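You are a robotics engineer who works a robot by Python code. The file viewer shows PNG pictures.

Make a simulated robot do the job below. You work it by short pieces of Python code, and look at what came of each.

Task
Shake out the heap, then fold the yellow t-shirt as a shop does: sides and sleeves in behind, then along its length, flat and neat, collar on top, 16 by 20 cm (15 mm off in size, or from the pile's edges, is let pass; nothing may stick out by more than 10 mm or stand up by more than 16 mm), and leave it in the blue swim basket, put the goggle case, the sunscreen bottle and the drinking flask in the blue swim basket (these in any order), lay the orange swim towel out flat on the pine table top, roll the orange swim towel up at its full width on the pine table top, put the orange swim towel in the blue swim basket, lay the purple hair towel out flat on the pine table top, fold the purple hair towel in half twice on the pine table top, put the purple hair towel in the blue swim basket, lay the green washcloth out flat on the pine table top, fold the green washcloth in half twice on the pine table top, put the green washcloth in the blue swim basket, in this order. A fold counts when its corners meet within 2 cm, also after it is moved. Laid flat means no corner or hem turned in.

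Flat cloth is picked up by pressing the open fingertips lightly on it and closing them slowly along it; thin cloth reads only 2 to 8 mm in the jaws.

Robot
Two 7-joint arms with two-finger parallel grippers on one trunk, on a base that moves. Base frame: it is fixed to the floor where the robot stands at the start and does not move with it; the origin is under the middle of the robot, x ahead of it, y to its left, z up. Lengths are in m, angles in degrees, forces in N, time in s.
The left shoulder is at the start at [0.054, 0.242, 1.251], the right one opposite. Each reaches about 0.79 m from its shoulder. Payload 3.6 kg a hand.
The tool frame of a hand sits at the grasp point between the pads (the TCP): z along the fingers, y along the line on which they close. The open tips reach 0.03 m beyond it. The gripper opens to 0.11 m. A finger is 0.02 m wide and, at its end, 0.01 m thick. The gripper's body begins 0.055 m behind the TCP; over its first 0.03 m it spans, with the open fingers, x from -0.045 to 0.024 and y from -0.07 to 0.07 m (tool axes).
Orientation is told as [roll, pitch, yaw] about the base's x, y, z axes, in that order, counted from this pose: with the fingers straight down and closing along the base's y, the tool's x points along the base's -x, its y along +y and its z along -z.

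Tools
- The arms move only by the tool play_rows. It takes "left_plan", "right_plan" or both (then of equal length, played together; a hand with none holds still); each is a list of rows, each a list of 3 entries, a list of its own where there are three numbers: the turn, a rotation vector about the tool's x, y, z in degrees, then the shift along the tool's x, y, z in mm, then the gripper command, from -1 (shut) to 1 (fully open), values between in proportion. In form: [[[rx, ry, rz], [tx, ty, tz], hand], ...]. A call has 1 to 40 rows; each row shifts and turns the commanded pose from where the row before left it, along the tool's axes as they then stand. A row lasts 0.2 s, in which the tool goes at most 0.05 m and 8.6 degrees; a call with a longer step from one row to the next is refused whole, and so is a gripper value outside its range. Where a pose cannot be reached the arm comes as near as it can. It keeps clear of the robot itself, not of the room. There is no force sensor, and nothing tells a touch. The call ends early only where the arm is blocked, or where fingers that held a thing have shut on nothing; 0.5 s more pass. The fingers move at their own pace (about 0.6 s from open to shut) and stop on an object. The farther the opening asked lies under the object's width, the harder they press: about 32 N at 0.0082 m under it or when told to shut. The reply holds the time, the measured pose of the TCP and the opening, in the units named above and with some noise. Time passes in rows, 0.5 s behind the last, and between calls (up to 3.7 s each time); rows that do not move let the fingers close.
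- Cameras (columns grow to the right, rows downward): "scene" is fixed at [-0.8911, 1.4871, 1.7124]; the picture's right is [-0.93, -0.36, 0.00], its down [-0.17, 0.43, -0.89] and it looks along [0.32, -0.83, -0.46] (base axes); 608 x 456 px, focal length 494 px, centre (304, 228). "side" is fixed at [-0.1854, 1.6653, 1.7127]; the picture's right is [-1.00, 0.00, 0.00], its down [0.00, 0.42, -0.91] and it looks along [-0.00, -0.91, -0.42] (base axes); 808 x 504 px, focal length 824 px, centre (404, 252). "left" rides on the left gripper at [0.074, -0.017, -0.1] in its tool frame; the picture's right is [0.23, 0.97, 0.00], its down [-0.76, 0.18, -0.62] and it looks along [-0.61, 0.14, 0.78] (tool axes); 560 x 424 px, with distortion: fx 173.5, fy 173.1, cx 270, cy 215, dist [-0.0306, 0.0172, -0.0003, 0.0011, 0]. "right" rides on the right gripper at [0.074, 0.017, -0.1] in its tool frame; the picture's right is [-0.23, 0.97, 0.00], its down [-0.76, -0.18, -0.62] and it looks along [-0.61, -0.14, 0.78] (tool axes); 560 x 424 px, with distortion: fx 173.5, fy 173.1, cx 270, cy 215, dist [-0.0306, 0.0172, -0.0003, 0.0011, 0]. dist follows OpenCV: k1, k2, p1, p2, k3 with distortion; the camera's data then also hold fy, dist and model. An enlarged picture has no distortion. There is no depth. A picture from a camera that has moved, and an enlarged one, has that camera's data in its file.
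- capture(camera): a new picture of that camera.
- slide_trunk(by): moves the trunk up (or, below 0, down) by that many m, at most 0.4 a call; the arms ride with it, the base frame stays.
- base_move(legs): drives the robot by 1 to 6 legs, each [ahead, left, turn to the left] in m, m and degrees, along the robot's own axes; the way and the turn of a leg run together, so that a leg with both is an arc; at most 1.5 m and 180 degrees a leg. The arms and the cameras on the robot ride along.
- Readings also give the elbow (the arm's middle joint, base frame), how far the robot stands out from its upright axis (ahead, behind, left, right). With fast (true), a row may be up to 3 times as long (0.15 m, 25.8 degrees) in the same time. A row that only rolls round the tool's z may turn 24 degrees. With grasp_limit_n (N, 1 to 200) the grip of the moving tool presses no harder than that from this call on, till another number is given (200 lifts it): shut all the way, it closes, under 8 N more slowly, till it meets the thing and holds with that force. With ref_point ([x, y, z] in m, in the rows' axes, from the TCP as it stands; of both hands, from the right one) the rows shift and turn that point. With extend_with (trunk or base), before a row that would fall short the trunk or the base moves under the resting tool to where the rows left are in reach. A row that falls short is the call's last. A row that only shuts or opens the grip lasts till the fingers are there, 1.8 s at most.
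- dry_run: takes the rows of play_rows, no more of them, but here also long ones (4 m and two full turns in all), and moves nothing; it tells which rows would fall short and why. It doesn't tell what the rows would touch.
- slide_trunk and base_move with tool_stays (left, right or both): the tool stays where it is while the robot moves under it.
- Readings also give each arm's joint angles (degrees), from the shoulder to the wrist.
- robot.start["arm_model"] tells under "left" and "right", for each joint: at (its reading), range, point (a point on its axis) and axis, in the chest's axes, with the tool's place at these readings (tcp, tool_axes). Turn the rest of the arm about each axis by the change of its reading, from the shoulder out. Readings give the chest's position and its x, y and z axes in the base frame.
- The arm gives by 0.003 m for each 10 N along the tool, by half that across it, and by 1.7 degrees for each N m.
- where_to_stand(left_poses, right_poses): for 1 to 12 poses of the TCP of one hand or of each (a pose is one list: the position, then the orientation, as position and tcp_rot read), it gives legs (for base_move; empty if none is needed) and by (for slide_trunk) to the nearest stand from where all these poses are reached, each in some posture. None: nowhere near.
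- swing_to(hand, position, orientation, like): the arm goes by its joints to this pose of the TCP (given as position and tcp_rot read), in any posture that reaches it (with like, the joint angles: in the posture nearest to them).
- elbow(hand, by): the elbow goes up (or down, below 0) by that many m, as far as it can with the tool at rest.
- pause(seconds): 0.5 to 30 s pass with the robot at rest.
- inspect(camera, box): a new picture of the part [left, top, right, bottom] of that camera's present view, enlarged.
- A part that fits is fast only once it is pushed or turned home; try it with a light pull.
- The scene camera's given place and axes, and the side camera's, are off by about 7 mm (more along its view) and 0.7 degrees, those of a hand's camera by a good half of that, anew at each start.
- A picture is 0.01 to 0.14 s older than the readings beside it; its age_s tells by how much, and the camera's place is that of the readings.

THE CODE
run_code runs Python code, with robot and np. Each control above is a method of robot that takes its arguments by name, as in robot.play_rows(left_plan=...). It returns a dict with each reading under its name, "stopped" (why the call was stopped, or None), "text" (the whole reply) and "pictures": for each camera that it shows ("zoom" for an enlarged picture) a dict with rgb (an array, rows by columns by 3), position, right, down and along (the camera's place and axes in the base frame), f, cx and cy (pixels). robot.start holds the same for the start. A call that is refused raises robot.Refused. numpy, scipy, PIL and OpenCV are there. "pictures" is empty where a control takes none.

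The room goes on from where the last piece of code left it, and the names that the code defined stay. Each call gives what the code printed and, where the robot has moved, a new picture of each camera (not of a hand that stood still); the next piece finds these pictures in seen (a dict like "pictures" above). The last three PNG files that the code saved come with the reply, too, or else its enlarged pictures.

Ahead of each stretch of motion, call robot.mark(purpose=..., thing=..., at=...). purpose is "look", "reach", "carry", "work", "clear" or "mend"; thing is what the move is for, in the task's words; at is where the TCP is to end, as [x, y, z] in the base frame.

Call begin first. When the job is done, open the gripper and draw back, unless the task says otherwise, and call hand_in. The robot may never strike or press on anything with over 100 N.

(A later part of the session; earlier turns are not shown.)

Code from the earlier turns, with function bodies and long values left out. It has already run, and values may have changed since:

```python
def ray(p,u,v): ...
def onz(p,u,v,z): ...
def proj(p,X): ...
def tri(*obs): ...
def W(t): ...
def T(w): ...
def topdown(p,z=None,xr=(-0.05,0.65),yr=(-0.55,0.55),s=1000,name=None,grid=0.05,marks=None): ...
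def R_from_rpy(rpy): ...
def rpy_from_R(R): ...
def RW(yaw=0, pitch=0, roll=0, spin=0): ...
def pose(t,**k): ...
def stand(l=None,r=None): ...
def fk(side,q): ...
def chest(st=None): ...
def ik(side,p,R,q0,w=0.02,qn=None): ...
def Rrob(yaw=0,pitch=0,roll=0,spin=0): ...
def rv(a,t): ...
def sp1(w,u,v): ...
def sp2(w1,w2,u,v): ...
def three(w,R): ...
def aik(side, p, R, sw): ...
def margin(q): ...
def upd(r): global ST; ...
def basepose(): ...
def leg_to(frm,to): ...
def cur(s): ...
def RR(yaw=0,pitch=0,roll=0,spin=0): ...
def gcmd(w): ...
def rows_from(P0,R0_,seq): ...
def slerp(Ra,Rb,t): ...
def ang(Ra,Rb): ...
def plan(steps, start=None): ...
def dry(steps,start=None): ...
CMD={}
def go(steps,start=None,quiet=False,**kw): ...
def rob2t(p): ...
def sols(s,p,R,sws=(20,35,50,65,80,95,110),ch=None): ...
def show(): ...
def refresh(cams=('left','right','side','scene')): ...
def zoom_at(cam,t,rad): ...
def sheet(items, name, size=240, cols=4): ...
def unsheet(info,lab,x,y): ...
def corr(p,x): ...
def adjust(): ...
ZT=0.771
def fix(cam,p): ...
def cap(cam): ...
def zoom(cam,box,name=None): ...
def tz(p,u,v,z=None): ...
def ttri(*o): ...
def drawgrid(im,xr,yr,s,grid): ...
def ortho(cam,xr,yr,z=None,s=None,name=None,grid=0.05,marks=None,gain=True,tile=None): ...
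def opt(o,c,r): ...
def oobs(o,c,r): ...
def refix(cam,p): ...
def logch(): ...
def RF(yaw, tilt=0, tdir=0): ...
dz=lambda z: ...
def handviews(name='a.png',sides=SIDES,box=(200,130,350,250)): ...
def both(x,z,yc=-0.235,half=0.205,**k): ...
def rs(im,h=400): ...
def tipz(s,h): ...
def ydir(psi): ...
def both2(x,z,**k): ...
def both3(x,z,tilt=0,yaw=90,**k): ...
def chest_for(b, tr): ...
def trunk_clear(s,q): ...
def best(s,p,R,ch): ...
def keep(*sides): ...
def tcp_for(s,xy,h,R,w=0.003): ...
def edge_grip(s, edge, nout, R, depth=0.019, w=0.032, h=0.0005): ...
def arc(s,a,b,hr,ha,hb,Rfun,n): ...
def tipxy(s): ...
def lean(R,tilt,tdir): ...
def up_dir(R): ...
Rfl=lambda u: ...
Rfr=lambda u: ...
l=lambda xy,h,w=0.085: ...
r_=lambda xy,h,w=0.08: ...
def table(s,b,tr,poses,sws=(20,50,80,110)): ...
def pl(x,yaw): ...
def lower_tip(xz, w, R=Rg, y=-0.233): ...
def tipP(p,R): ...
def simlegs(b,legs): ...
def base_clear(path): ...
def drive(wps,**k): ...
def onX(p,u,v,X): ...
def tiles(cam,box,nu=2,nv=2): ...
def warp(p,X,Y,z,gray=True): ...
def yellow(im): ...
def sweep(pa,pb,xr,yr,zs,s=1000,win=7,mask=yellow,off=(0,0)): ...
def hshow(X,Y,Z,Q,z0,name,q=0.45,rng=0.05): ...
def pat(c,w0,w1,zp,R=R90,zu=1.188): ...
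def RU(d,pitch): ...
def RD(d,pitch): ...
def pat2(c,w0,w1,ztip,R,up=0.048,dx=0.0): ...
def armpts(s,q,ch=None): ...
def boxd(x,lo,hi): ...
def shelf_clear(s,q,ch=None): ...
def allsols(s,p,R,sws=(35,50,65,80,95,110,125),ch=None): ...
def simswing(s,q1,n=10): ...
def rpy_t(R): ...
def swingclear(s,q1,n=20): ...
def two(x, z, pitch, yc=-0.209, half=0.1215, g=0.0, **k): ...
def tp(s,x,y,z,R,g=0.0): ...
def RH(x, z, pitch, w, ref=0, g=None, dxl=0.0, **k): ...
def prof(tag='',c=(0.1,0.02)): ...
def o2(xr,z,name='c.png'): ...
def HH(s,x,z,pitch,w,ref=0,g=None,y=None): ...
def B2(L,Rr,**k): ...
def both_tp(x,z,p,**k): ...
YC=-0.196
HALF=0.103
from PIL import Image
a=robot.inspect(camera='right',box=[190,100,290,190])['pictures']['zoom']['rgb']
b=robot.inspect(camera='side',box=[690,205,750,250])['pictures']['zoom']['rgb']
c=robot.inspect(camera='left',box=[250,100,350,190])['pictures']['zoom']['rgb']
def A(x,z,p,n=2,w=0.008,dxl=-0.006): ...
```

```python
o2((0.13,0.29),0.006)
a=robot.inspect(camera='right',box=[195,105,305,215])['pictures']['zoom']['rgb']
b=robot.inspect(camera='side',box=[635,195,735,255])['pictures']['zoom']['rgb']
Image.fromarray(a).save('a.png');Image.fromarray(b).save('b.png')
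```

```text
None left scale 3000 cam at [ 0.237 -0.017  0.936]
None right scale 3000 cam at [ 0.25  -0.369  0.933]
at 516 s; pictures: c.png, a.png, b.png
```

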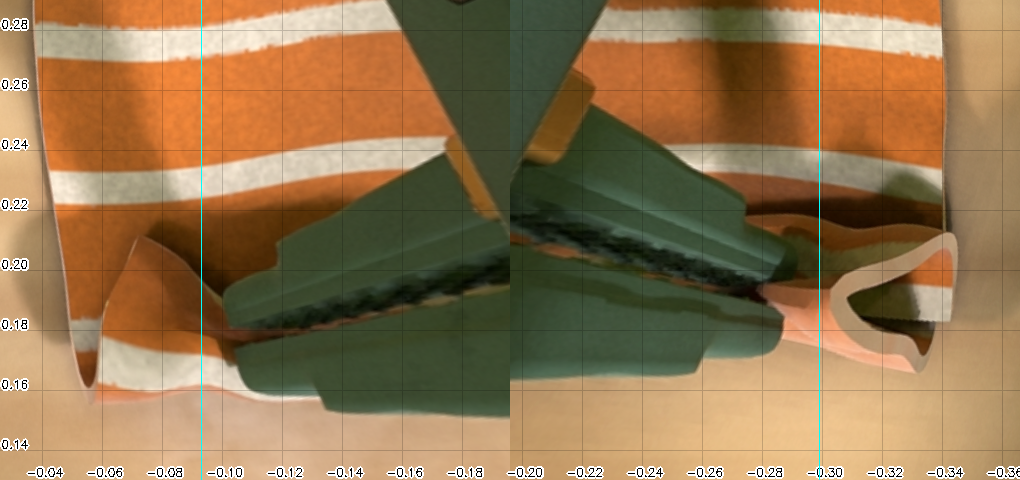

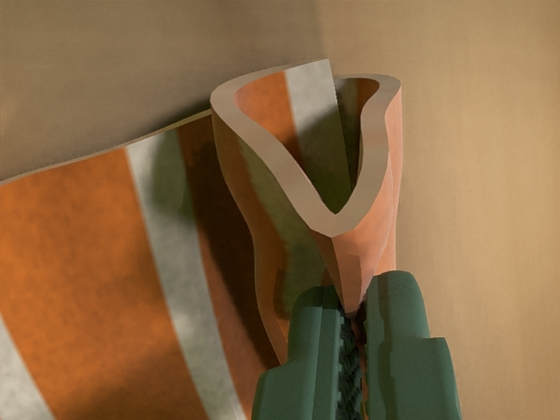

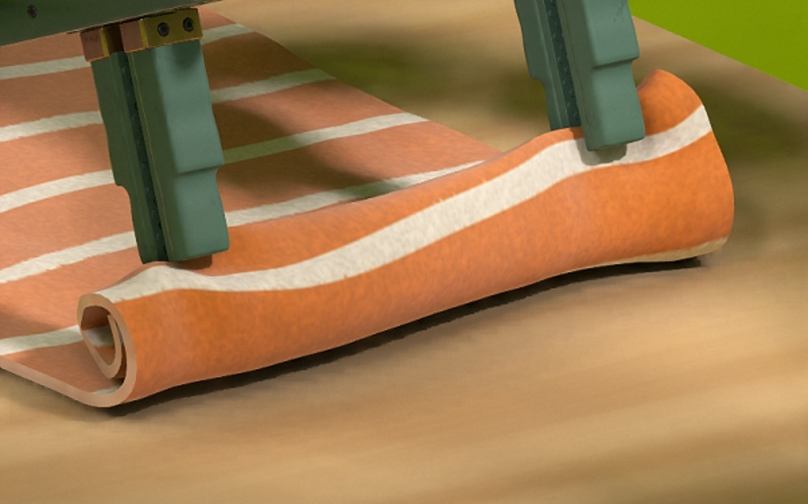

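```python
def R1(x,z,p,w,ref=0,g=None,**k): return dict(right=HH('right',x,z,p,w,ref=ref,g=g),**k)
r=go([R1(0.198,0.041,-20,0.035,n=2),R1(0.194,0.028,-8,0.068,n=3),R1(0.160,0.0065,0,0.068,ref=-1,n=3),R1(0.161,0.0065,0,0.018,ref=-1,n=7)],start=keep('right'))
prof(c=(0.19,0.02))
```

```text
right err mm [-0.7 -0.1  1.6] deg 0.2 w 0.0187
at 519 s; pictures: scene, right, side, a.png, b.png
```

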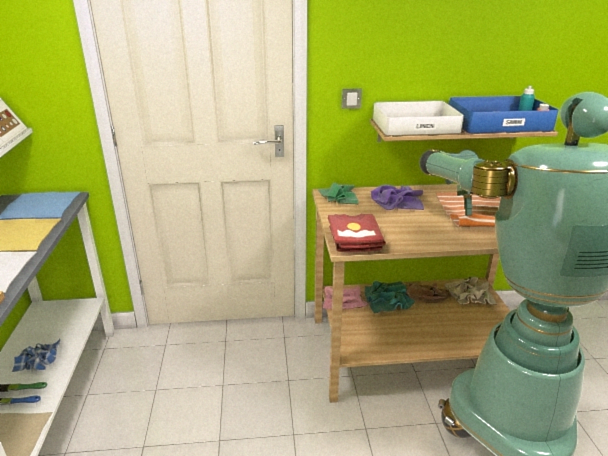

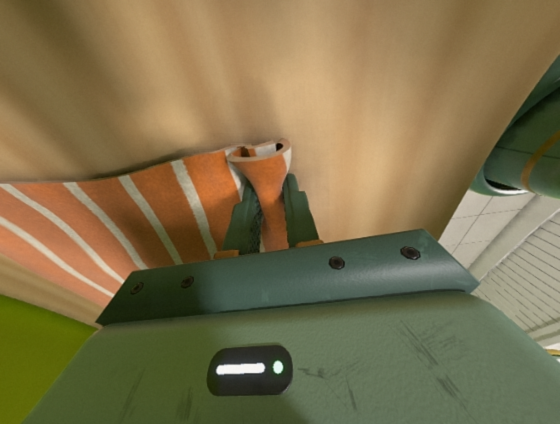

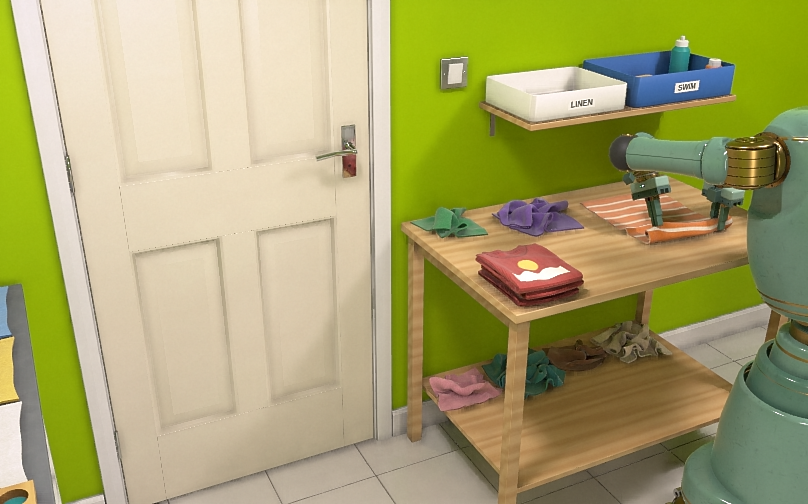

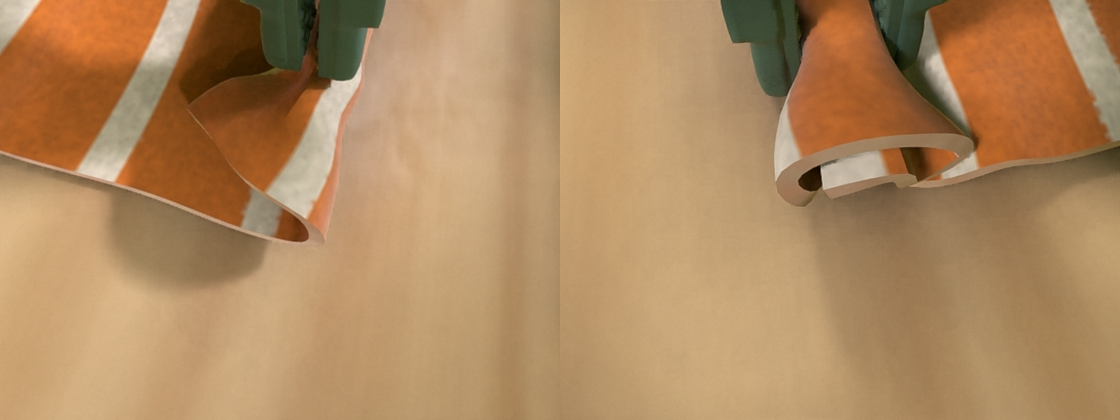

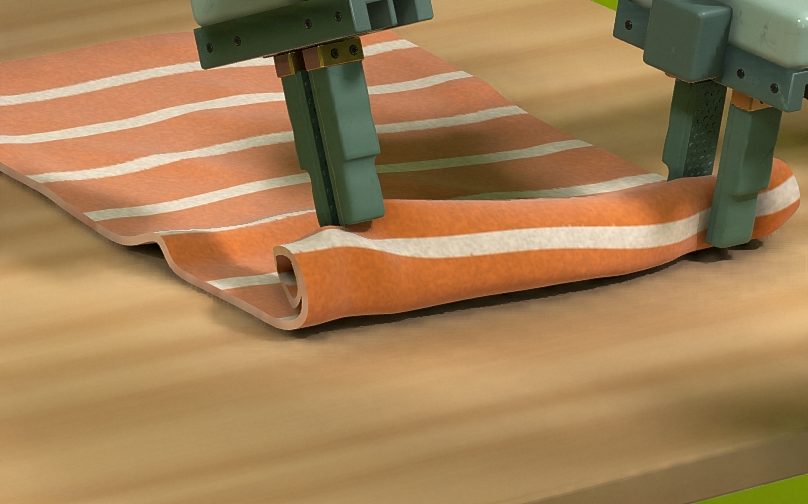

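```python
refresh()
o2((0.10,0.30),0.004)
a=robot.inspect(camera='right',box=[210,115,310,215])['pictures']['zoom']['rgb']
Image.fromarray(a).save('a.png')
ortho('side',(0.08,0.60),(-0.42,0.02),z=ZT+0.004,name='b.png',grid=0.05)
```

```text
None left scale 3000 cam at [ 0.238 -0.017  0.935]
None right scale 3000 cam at [ 0.155 -0.369  0.905]
b.png side scale 1500 cam at [-1.401  1.478  1.715]
at 519 s; pictures: c.png, a.png, b.png
```

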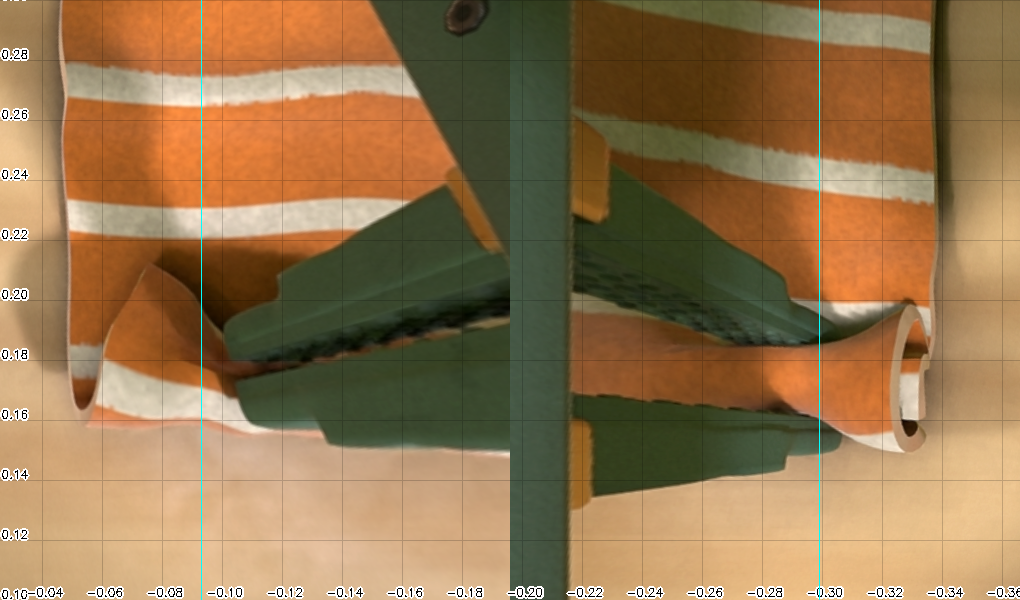

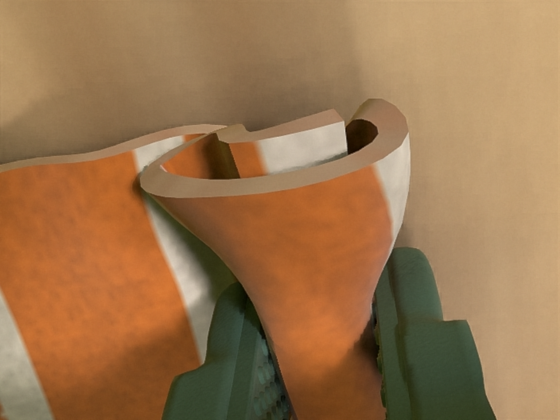

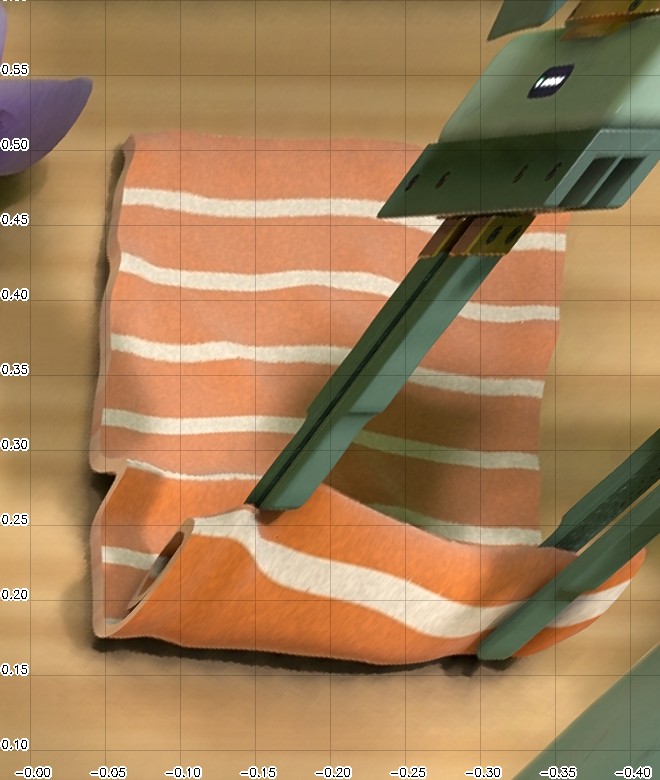

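```python
robot.mark(purpose='mend',thing='orange swim towel',at=list(map(float,W([0.16,YC-HALF,ZT+0.075]))))
r=go([R1(0.171,0.009,0,0.029,n=2),R1(0.171,0.021,0,0.029,n=2),R1(0.171,0.021,0,0.008,g=0.0,n=4),R1(0.160,0.046,0,0.008,g=0.0,n=4)],start=keep('right'))
prof(c=(0.17,0.02))
```

```text
right err mm [-0.6  0.3  0.5] deg 0.6 w 0.0115
at 523 s; pictures: scene, right, side, a.png, b.png
```

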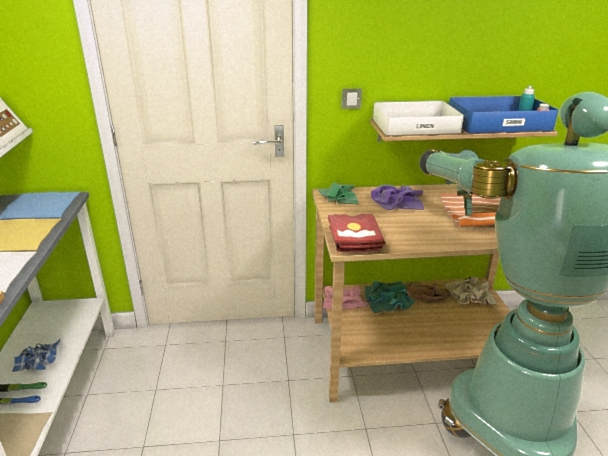

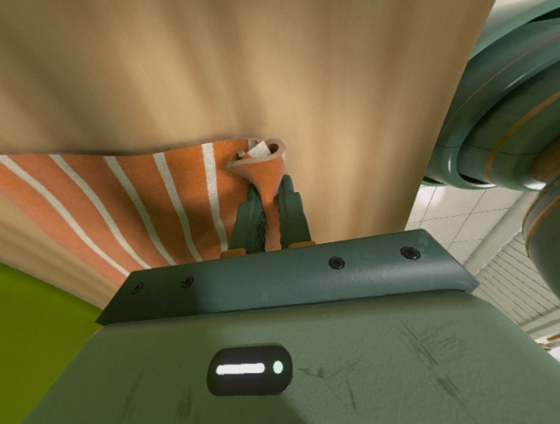

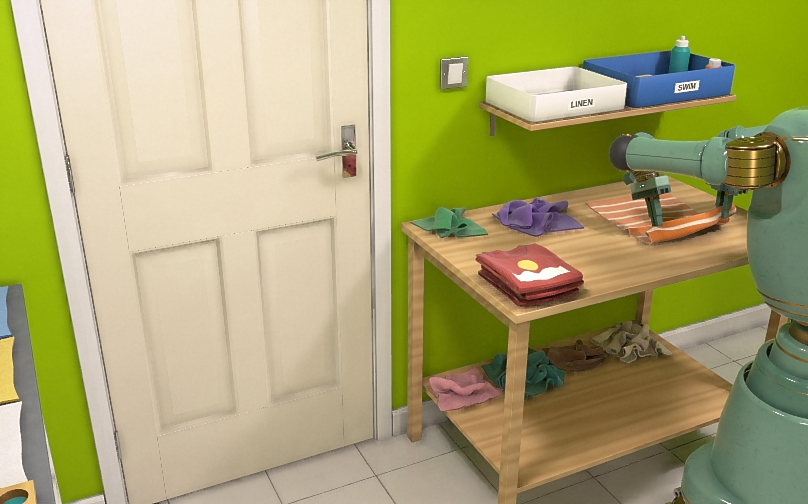

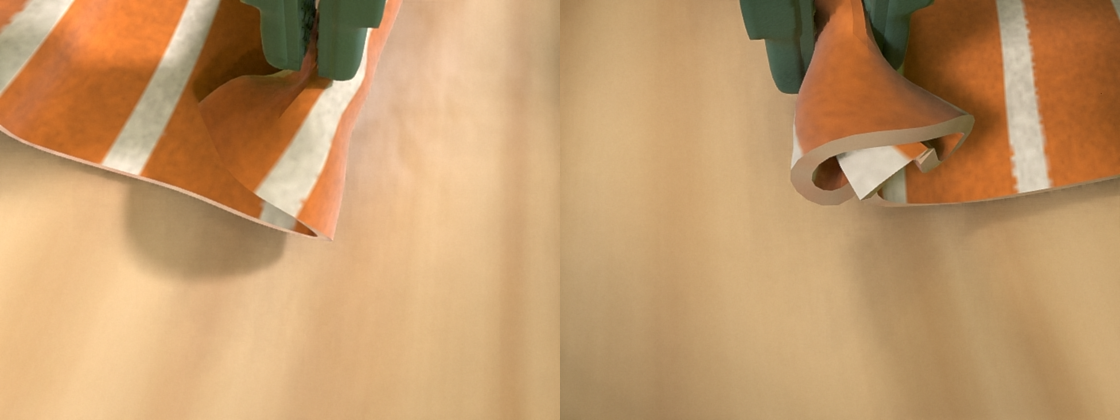

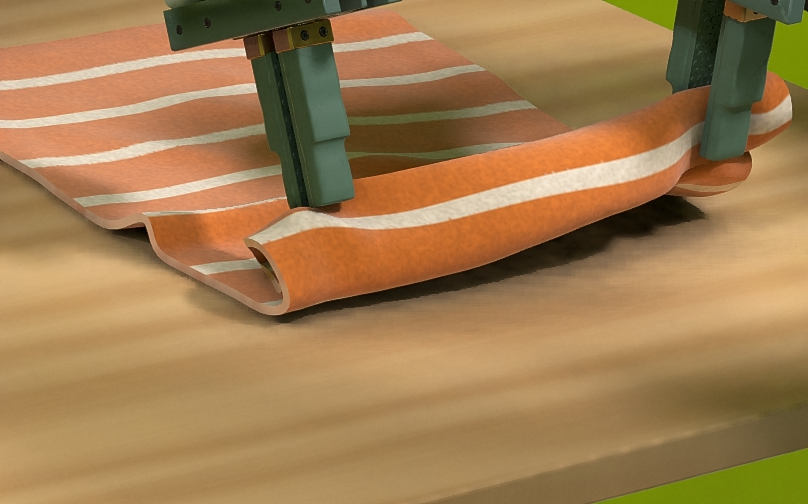

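```python
r=go([R1(0.140,0.021,0,0.012,g=0.0,n=3),R1(0.140,0.021,0,0.07,n=4),R1(0.142,0.050,0,0.06,n=3)],start=keep('right'))
prof(c=(0.15,0.02)); o2((0.08,0.28),0.004)
```

```text
right err mm [-1.4 -0.4  0.1] deg 0.6 w 0.0598
None left scale 3000 cam at [ 0.238 -0.017  0.935]
None right scale 3000 cam at [ 0.127 -0.369  0.947]
at 526 s; pictures: scene, right, side, a.png, b.png, c.png
```

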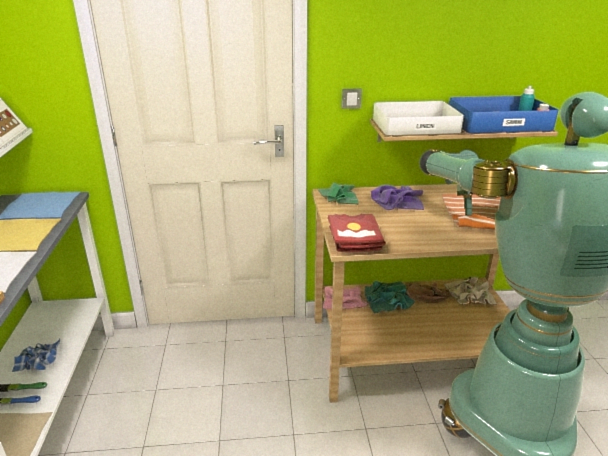

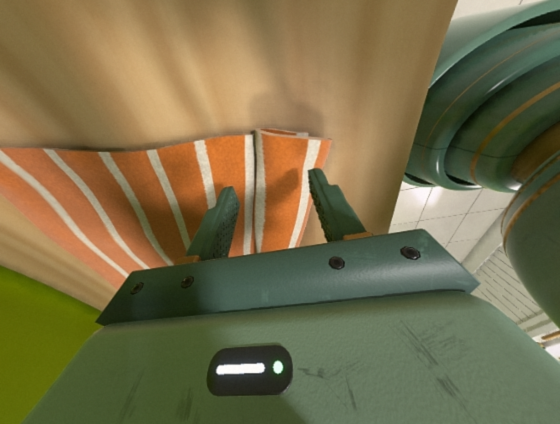

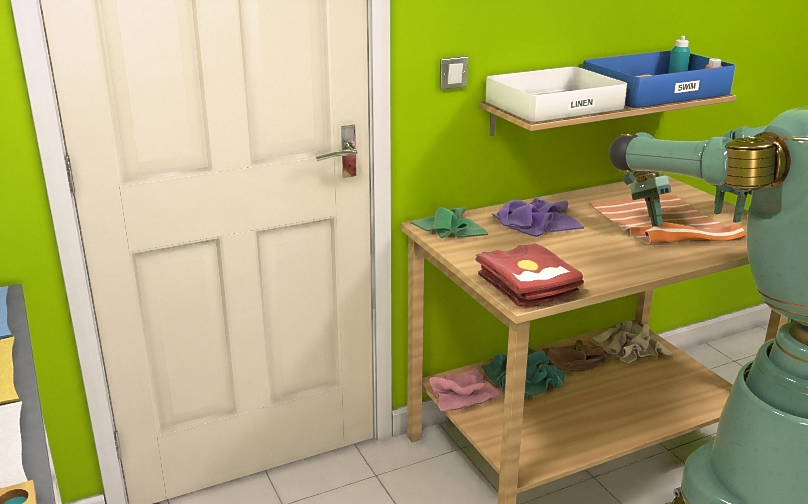

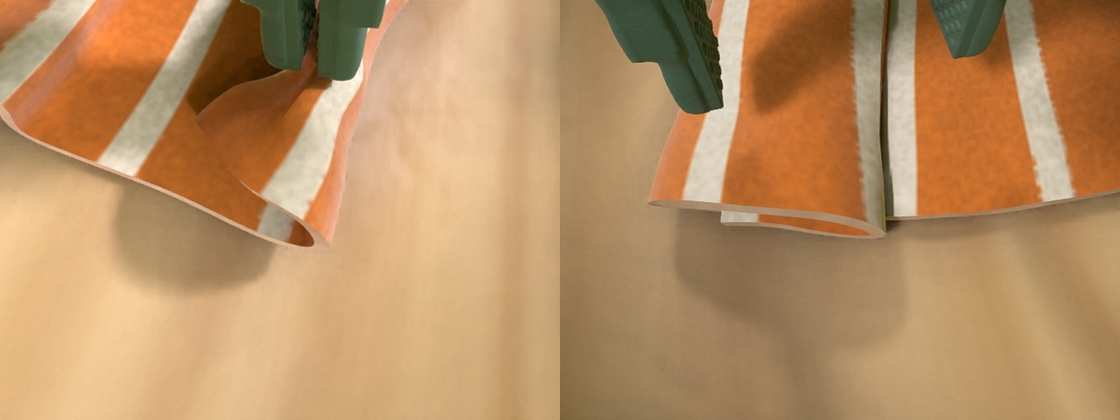

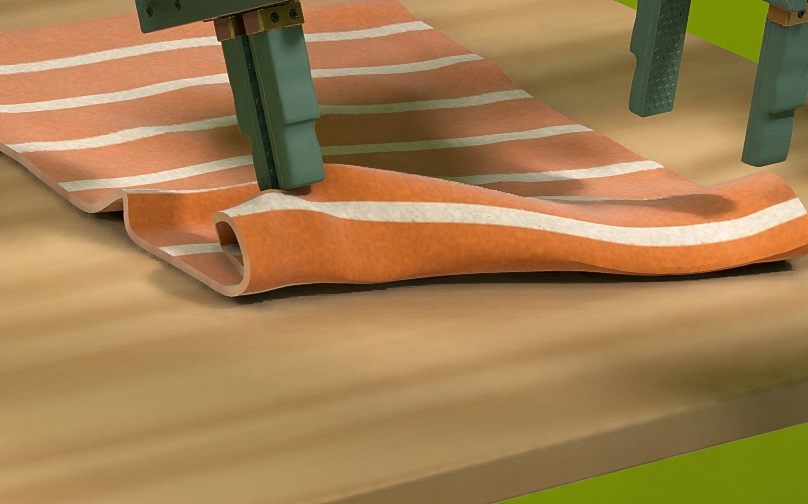

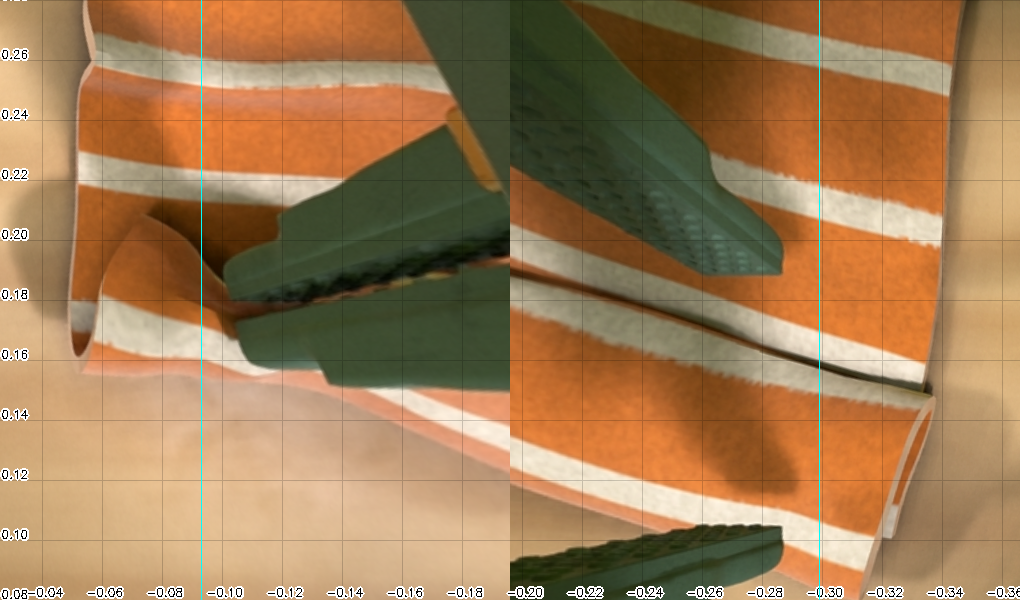

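```python
def L1(x,z,p,w,ref=0,g=None,**k): return dict(left=HH('left',x,z,p,w,ref=ref,g=g),**k)
robot.mark(purpose='mend',thing='orange swim towel',at=list(map(float,W([0.085,YC+HALF,ZT+0.04]))))
st=[L1(0.165,0.046,-12,0.008,ref=1,g=0.0,n=3),L1(0.125,0.034,0,0.008,ref=1,g=0.0,n=3),L1(0.092,0.022,0,0.008,ref=1,g=0.0,n=3),L1(0.088,0.012,0,0.008,ref=1,g=0.0,n=2),
    L1(0.088,0.013,0,0.04,ref=1,n=3),L1(0.11,0.05,0,0.02,n=3)]
r=go(st,start=keep('left'))
refresh(); prof(c=(0.10,0.02)); o2((0.04,0.24),0.006)
```

```text
left err mm [-1.2 -0.1  0.3] deg 0.2 w 0.0205
None left scale 3000 cam at [ 0.092 -0.017  0.95 ]
None right scale 3000 cam at [ 0.127 -0.369  0.948]
at 529 s; pictures: scene, left, side, a.png, b.png, c.png
```

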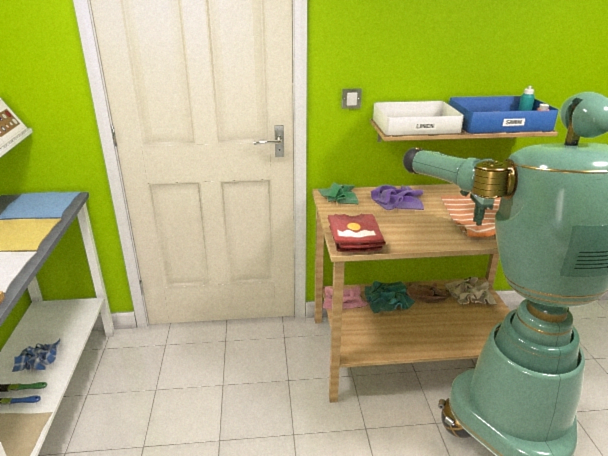

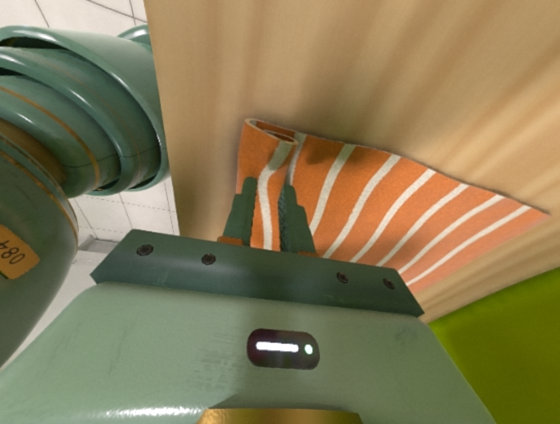

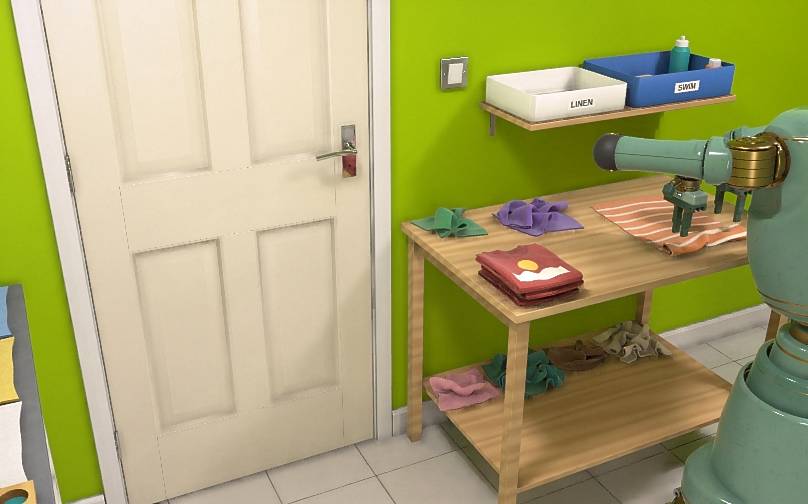

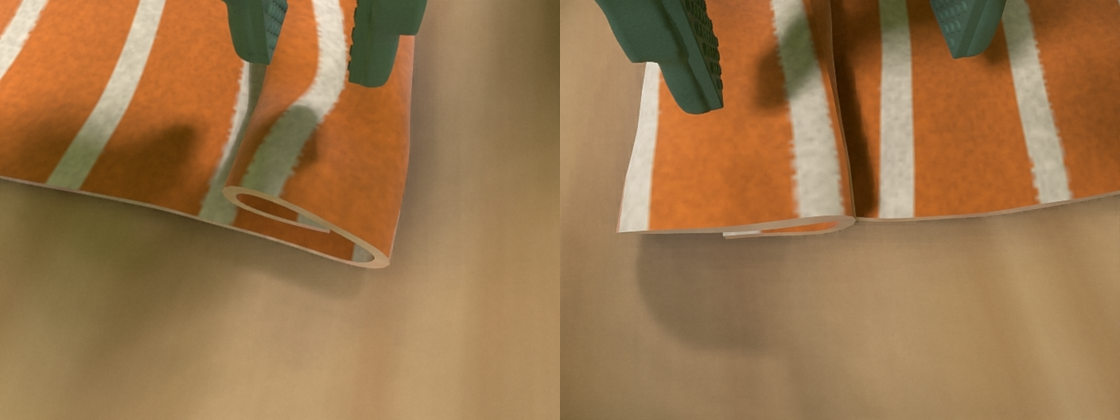

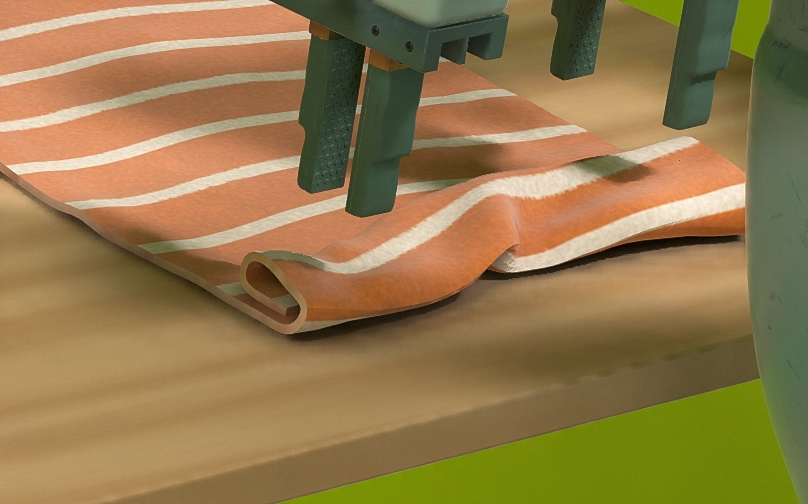

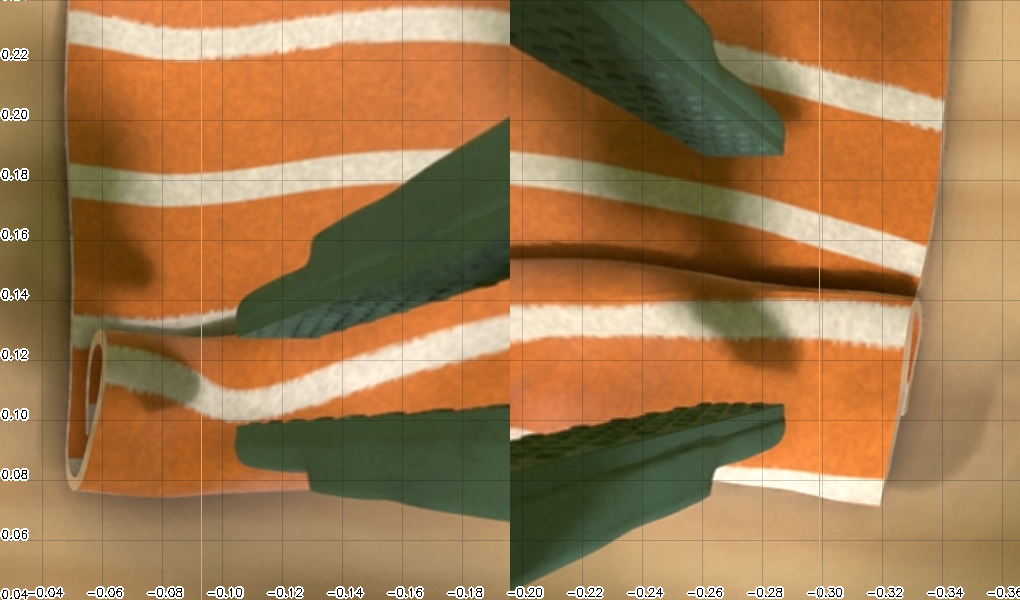

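```python
robot.mark(purpose='mend',thing='orange swim towel',at=list(map(float,W([0.12,YC,ZT+0.04]))))
def LR(xl,xr,z,p,w,ref=0,g=None,yl=None,yr=None,**k):
    return B2(HH('left',xl,z,p,w,ref=ref,g=g,y=yl),HH('right',xr,z,p,w,ref=ref,g=g,y=yr),**k)
yl,yr=-0.093,-0.286
st=[LR(0.106,0.122,0.028,0,0.038,ref=-1,yl=yl,yr=yr,n=3),LR(0.106,0.122,0.0078,0,0.038,ref=-1,yl=yl,yr=yr,n=3),
    LR(0.106,0.122,0.0078,0,0.008,ref=-1,g=0.005,yl=yl,yr=yr,n=6),LR(0.106,0.122,0.0078,0,0.008,ref=-1,g=0.0,yl=yl,yr=yr,n=1),
    LR(0.100,0.110,0.030,0,0.008,ref=-1,g=0.0,yl=yl,yr=yr-0.006,n=3)]
r=go(st,start=keep())
prof(c=(0.10,0.02))
```

```text
Traceback (most recent call last):
  File "code170", line 5, in <module>
    st=[LR(0.106,0.122,0.028,0,0.038,ref=-1,yl=yl,yr=yr,n=3),LR(0.106,0.122,0.0078,0,0.038,ref=-1,yl=yl,yr=yr,n=3),
        ~~^^^^^^^^^^^^^^^^^^^^^^^^^^^^^^^^^^^^^^^^^^^^^^^^^^
  File "code170", line 3, in LR
    return B2(HH('left',xl,z,p,w,ref=ref,g=g,y=yl),HH('right',xr,z,p,w,ref=ref,g=g,y=yr),**k)
  File "code142", line 6, in B2
    def B2(L,Rr,**k): return dict(left=HH('left',*L),right=HH('right',*Rr),**k)
                                       ~~^^^^^^^^^^^
TypeError: HH() missing 1 required positional argument: 'w'
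at 529 s; pictures: none, as the robot has not moved
```

```python
def LR(xl,xr,z,p,w,ref=0,g=None,yl=None,yr=None,**k):
    return dict(left=HH('left',xl,z,p,w,ref=ref,g=g,y=yl),right=HH('right',xr,z,p,w,ref=ref,g=g,y=yr),**k)
s=LR(0.106,0.122,0.0078,0,0.038,ref=-1,yl=-0.093,yr=-0.286)
print(s['left'][0],s['right'][0],s['left'][2]); print(CMD['left'][0],CMD['right'][0])
```

```text
[ 0.125  -0.093   0.8122] [ 0.141  -0.286   0.8068] 0.038
[ 0.11   -0.093   0.8544] [ 0.142 -0.299  0.849]
at 529 s; pictures: none, as the robot has not moved
```

```python
yl,yr=-0.093,-0.286
st=[LR(0.106,0.122,0.028,0,0.038,ref=-1,yl=yl,yr=yr,n=3),LR(0.106,0.122,0.0078,0,0.038,ref=-1,yl=yl,yr=yr,n=3),
    LR(0.106,0.122,0.0078,0,0.008,ref=-1,g=0.005,yl=yl,yr=yr,n=6),LR(0.106,0.122,0.0078,0,0.008,ref=-1,g=0.0,yl=yl,yr=yr,n=1),
    LR(0.100,0.110,0.030,0,0.008,ref=-1,g=0.0,yl=yl,yr=yr-0.006,n=3)]
r=go(st,start=keep())
prof(c=(0.10,0.02))
```

```text
left err mm [-1.1  0.2  0.6] deg 0.1 w 0.004
right err mm [-1.3 -0.8  0.2] deg 0.4 w 0.0043
at 539 s; pictures: scene, right, left, side, a.png, b.png
```

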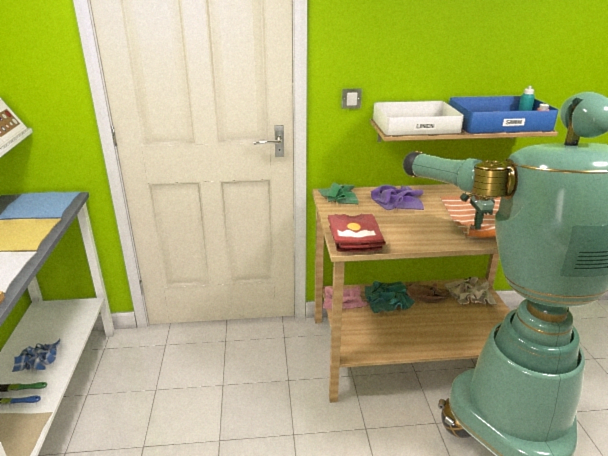

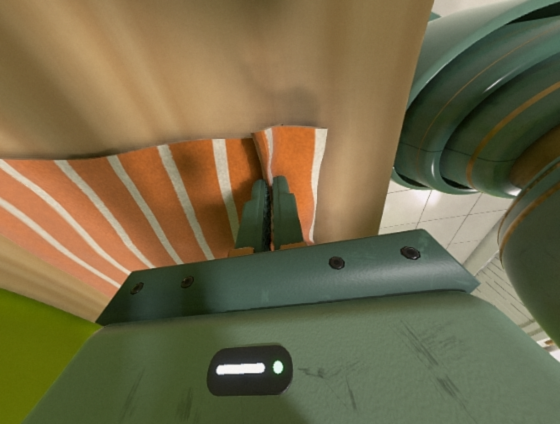

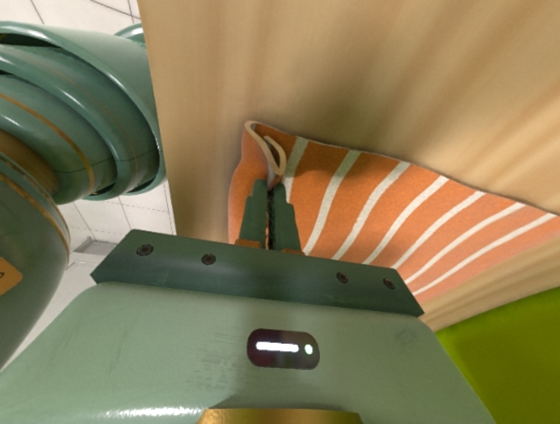

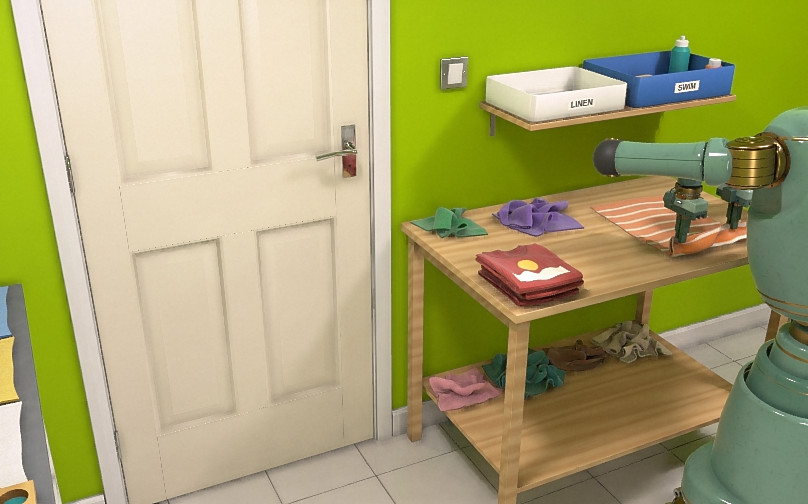

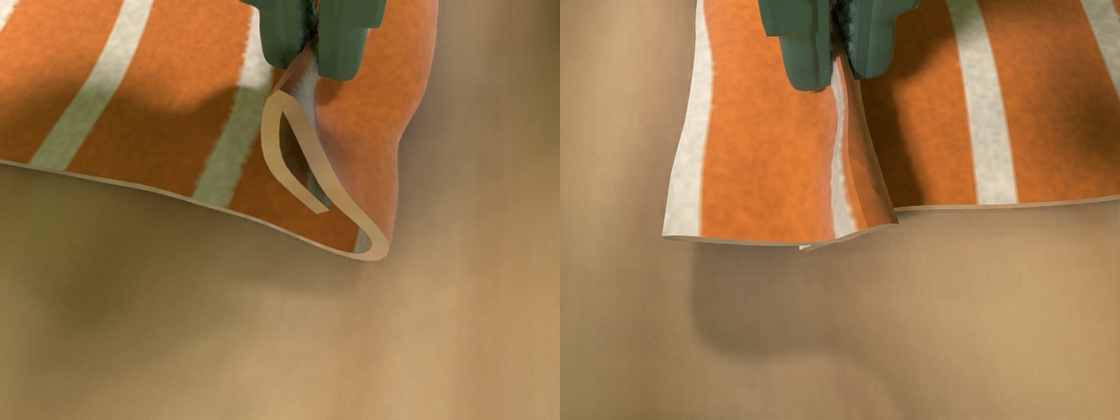

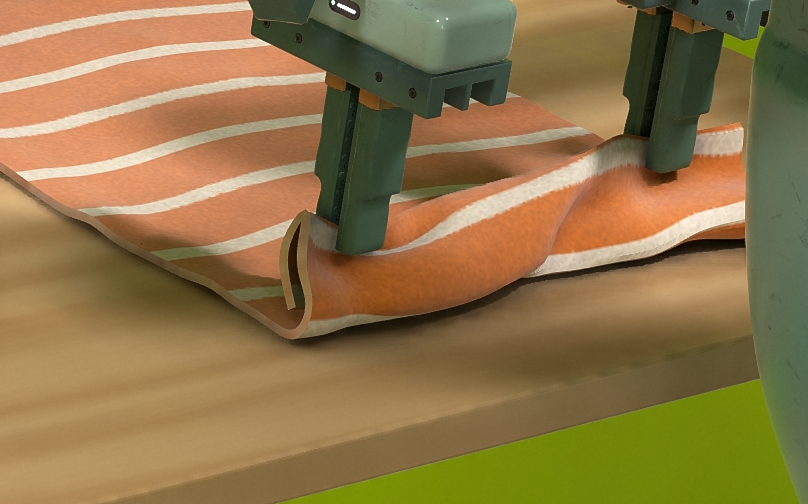

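```python
st=[LR(0.075,0.075,0.055,0,0.008,ref=-1,g=0.0,yl=-0.092,yr=-0.298,n=3),LR(0.040,0.035,0.062,0,0.008,ref=-1,g=0.0,yl=-0.091,yr=-0.302,n=3)]
r=go(st,start=keep())
prof(c=(0.08,0.02)); o2((0.02,0.24),0.004)
```

```text
left err mm [-1.  -0.7  0.4] deg 0.2 w 0.004
right err mm [-1.2  0.8  0.7] deg 0.3 w 0.0043
None left scale 3000 cam at [ 0.026 -0.015  0.962]
None right scale 3000 cam at [ 0.024 -0.371  0.96 ]
at 540 s; pictures: scene, right, left, side, a.png, b.png, c.png
```

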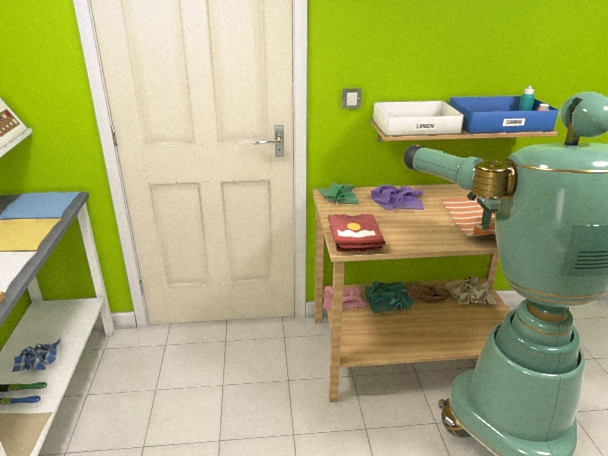

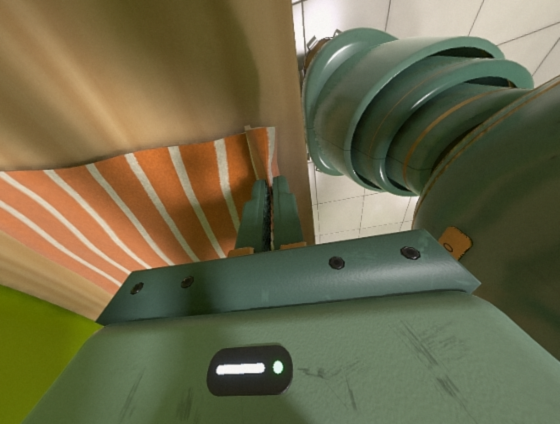

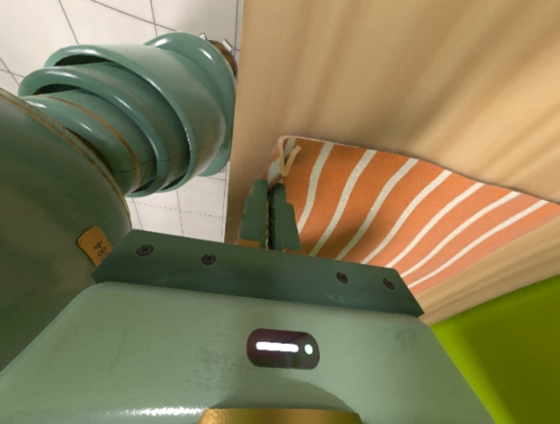

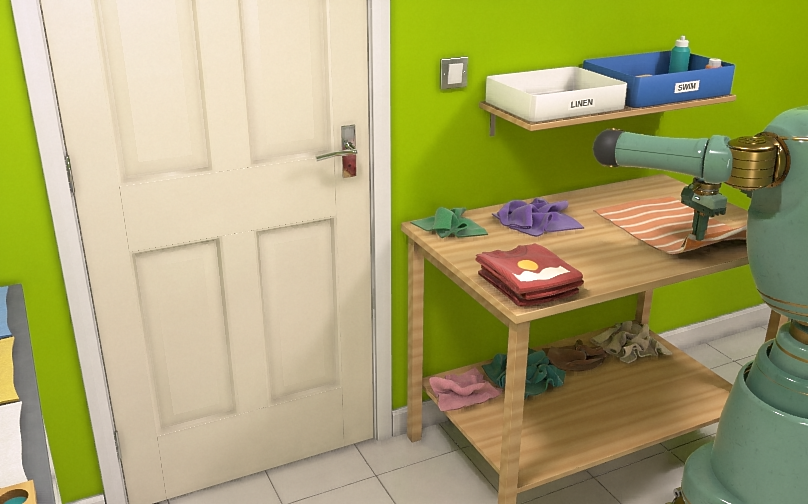

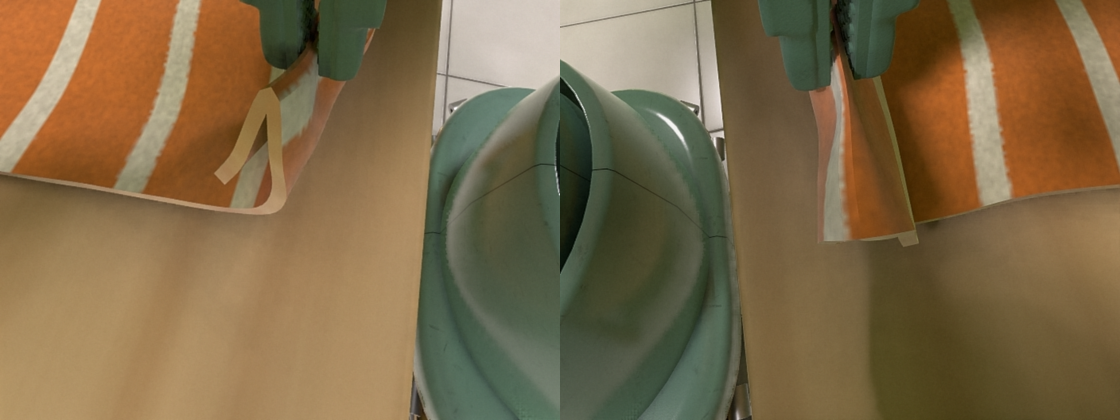

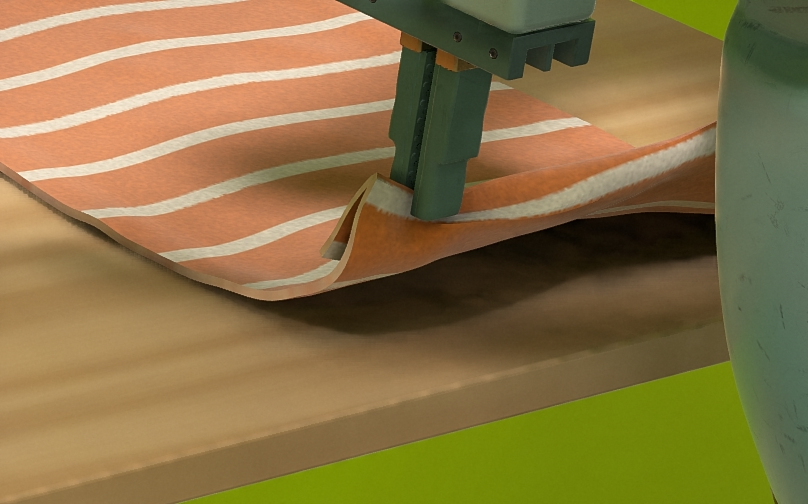

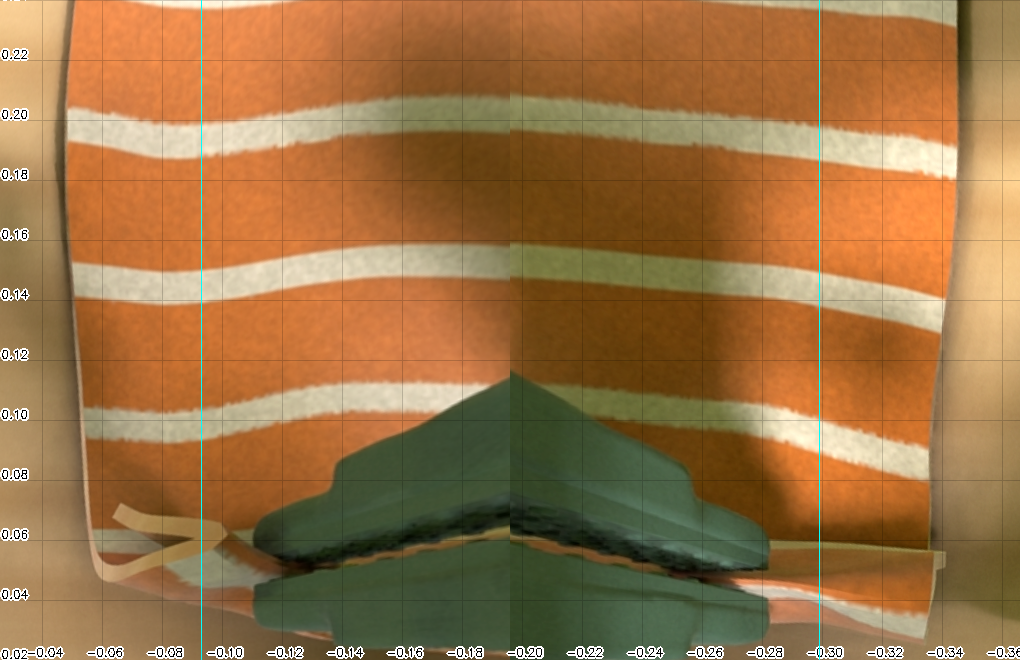

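```python
a=robot.inspect(camera='right',box=[225,115,305,195])['pictures']['zoom']['rgb']
b=robot.inspect(camera='side',box=[675,205,755,260])['pictures']['zoom']['rgb']
c=robot.inspect(camera='left',box=[245,125,325,205])['pictures']['zoom']['rgb']
Image.fromarray(a).save('a.png');Image.fromarray(b).save('b.png');Image.fromarray(c).save('c.png')
```

```text
at 540 s; pictures: a.png, b.png, c.png
```

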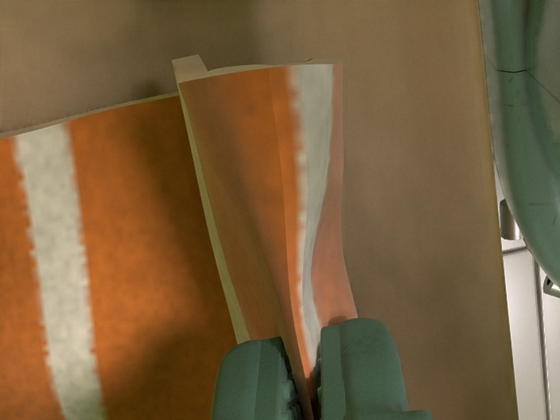

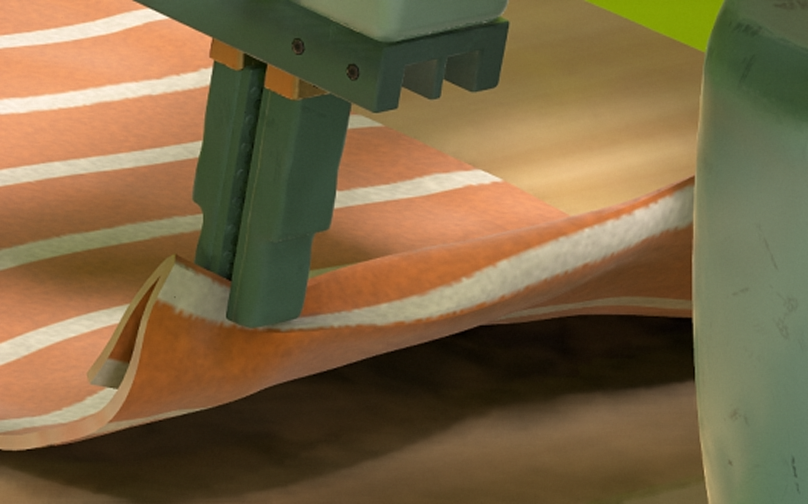

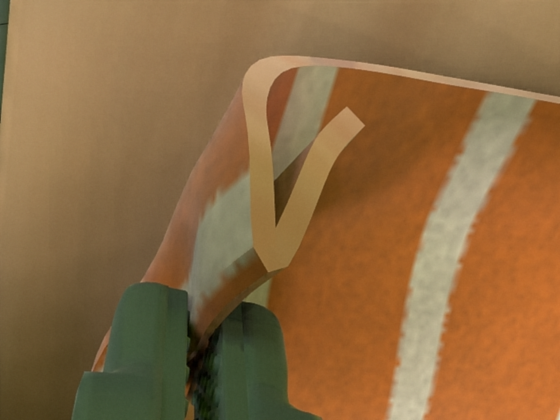

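```python
robot.mark(purpose='work',thing='orange swim towel',at=list(map(float,W([0.075,YC,ZT+0.04]))))
yl,yr=-0.091,-0.302
def A2(x,z,p,w=0.008,g=0.0,n=2,ref=1,dr=-0.003): return LR(x,x+dr,z,p,w,ref=ref,g=g,yl=yl,yr=yr,n=n)
st=[A2(0.048,0.040,-10,n=3),A2(0.061,0.030,-30,n=3),A2(0.069,0.022,-39),A2(0.076,0.013,-42,n=2)]
r=go(st,start=keep())
prof(c=(0.06,0.02))
print(dry([A2(0.07,0.045,10,w=0.045,g=None,n=8),A2(0.07,0.01,10,w=0.045,g=None,n=2)]))
```

```text
left err mm [-0.7 -1.1  0.3] deg 0.4 w 0.0036
right err mm [-1.   0.4  0.7] deg 0.4 w 0.0043
dry(10 rows): every row is in reach
{'stopped': None, 'text': 'every row is in reach', 'every row is in reach': '', 'pictures': {}}
at 543 s; pictures: scene, right, left, side, a.png, b.png
```

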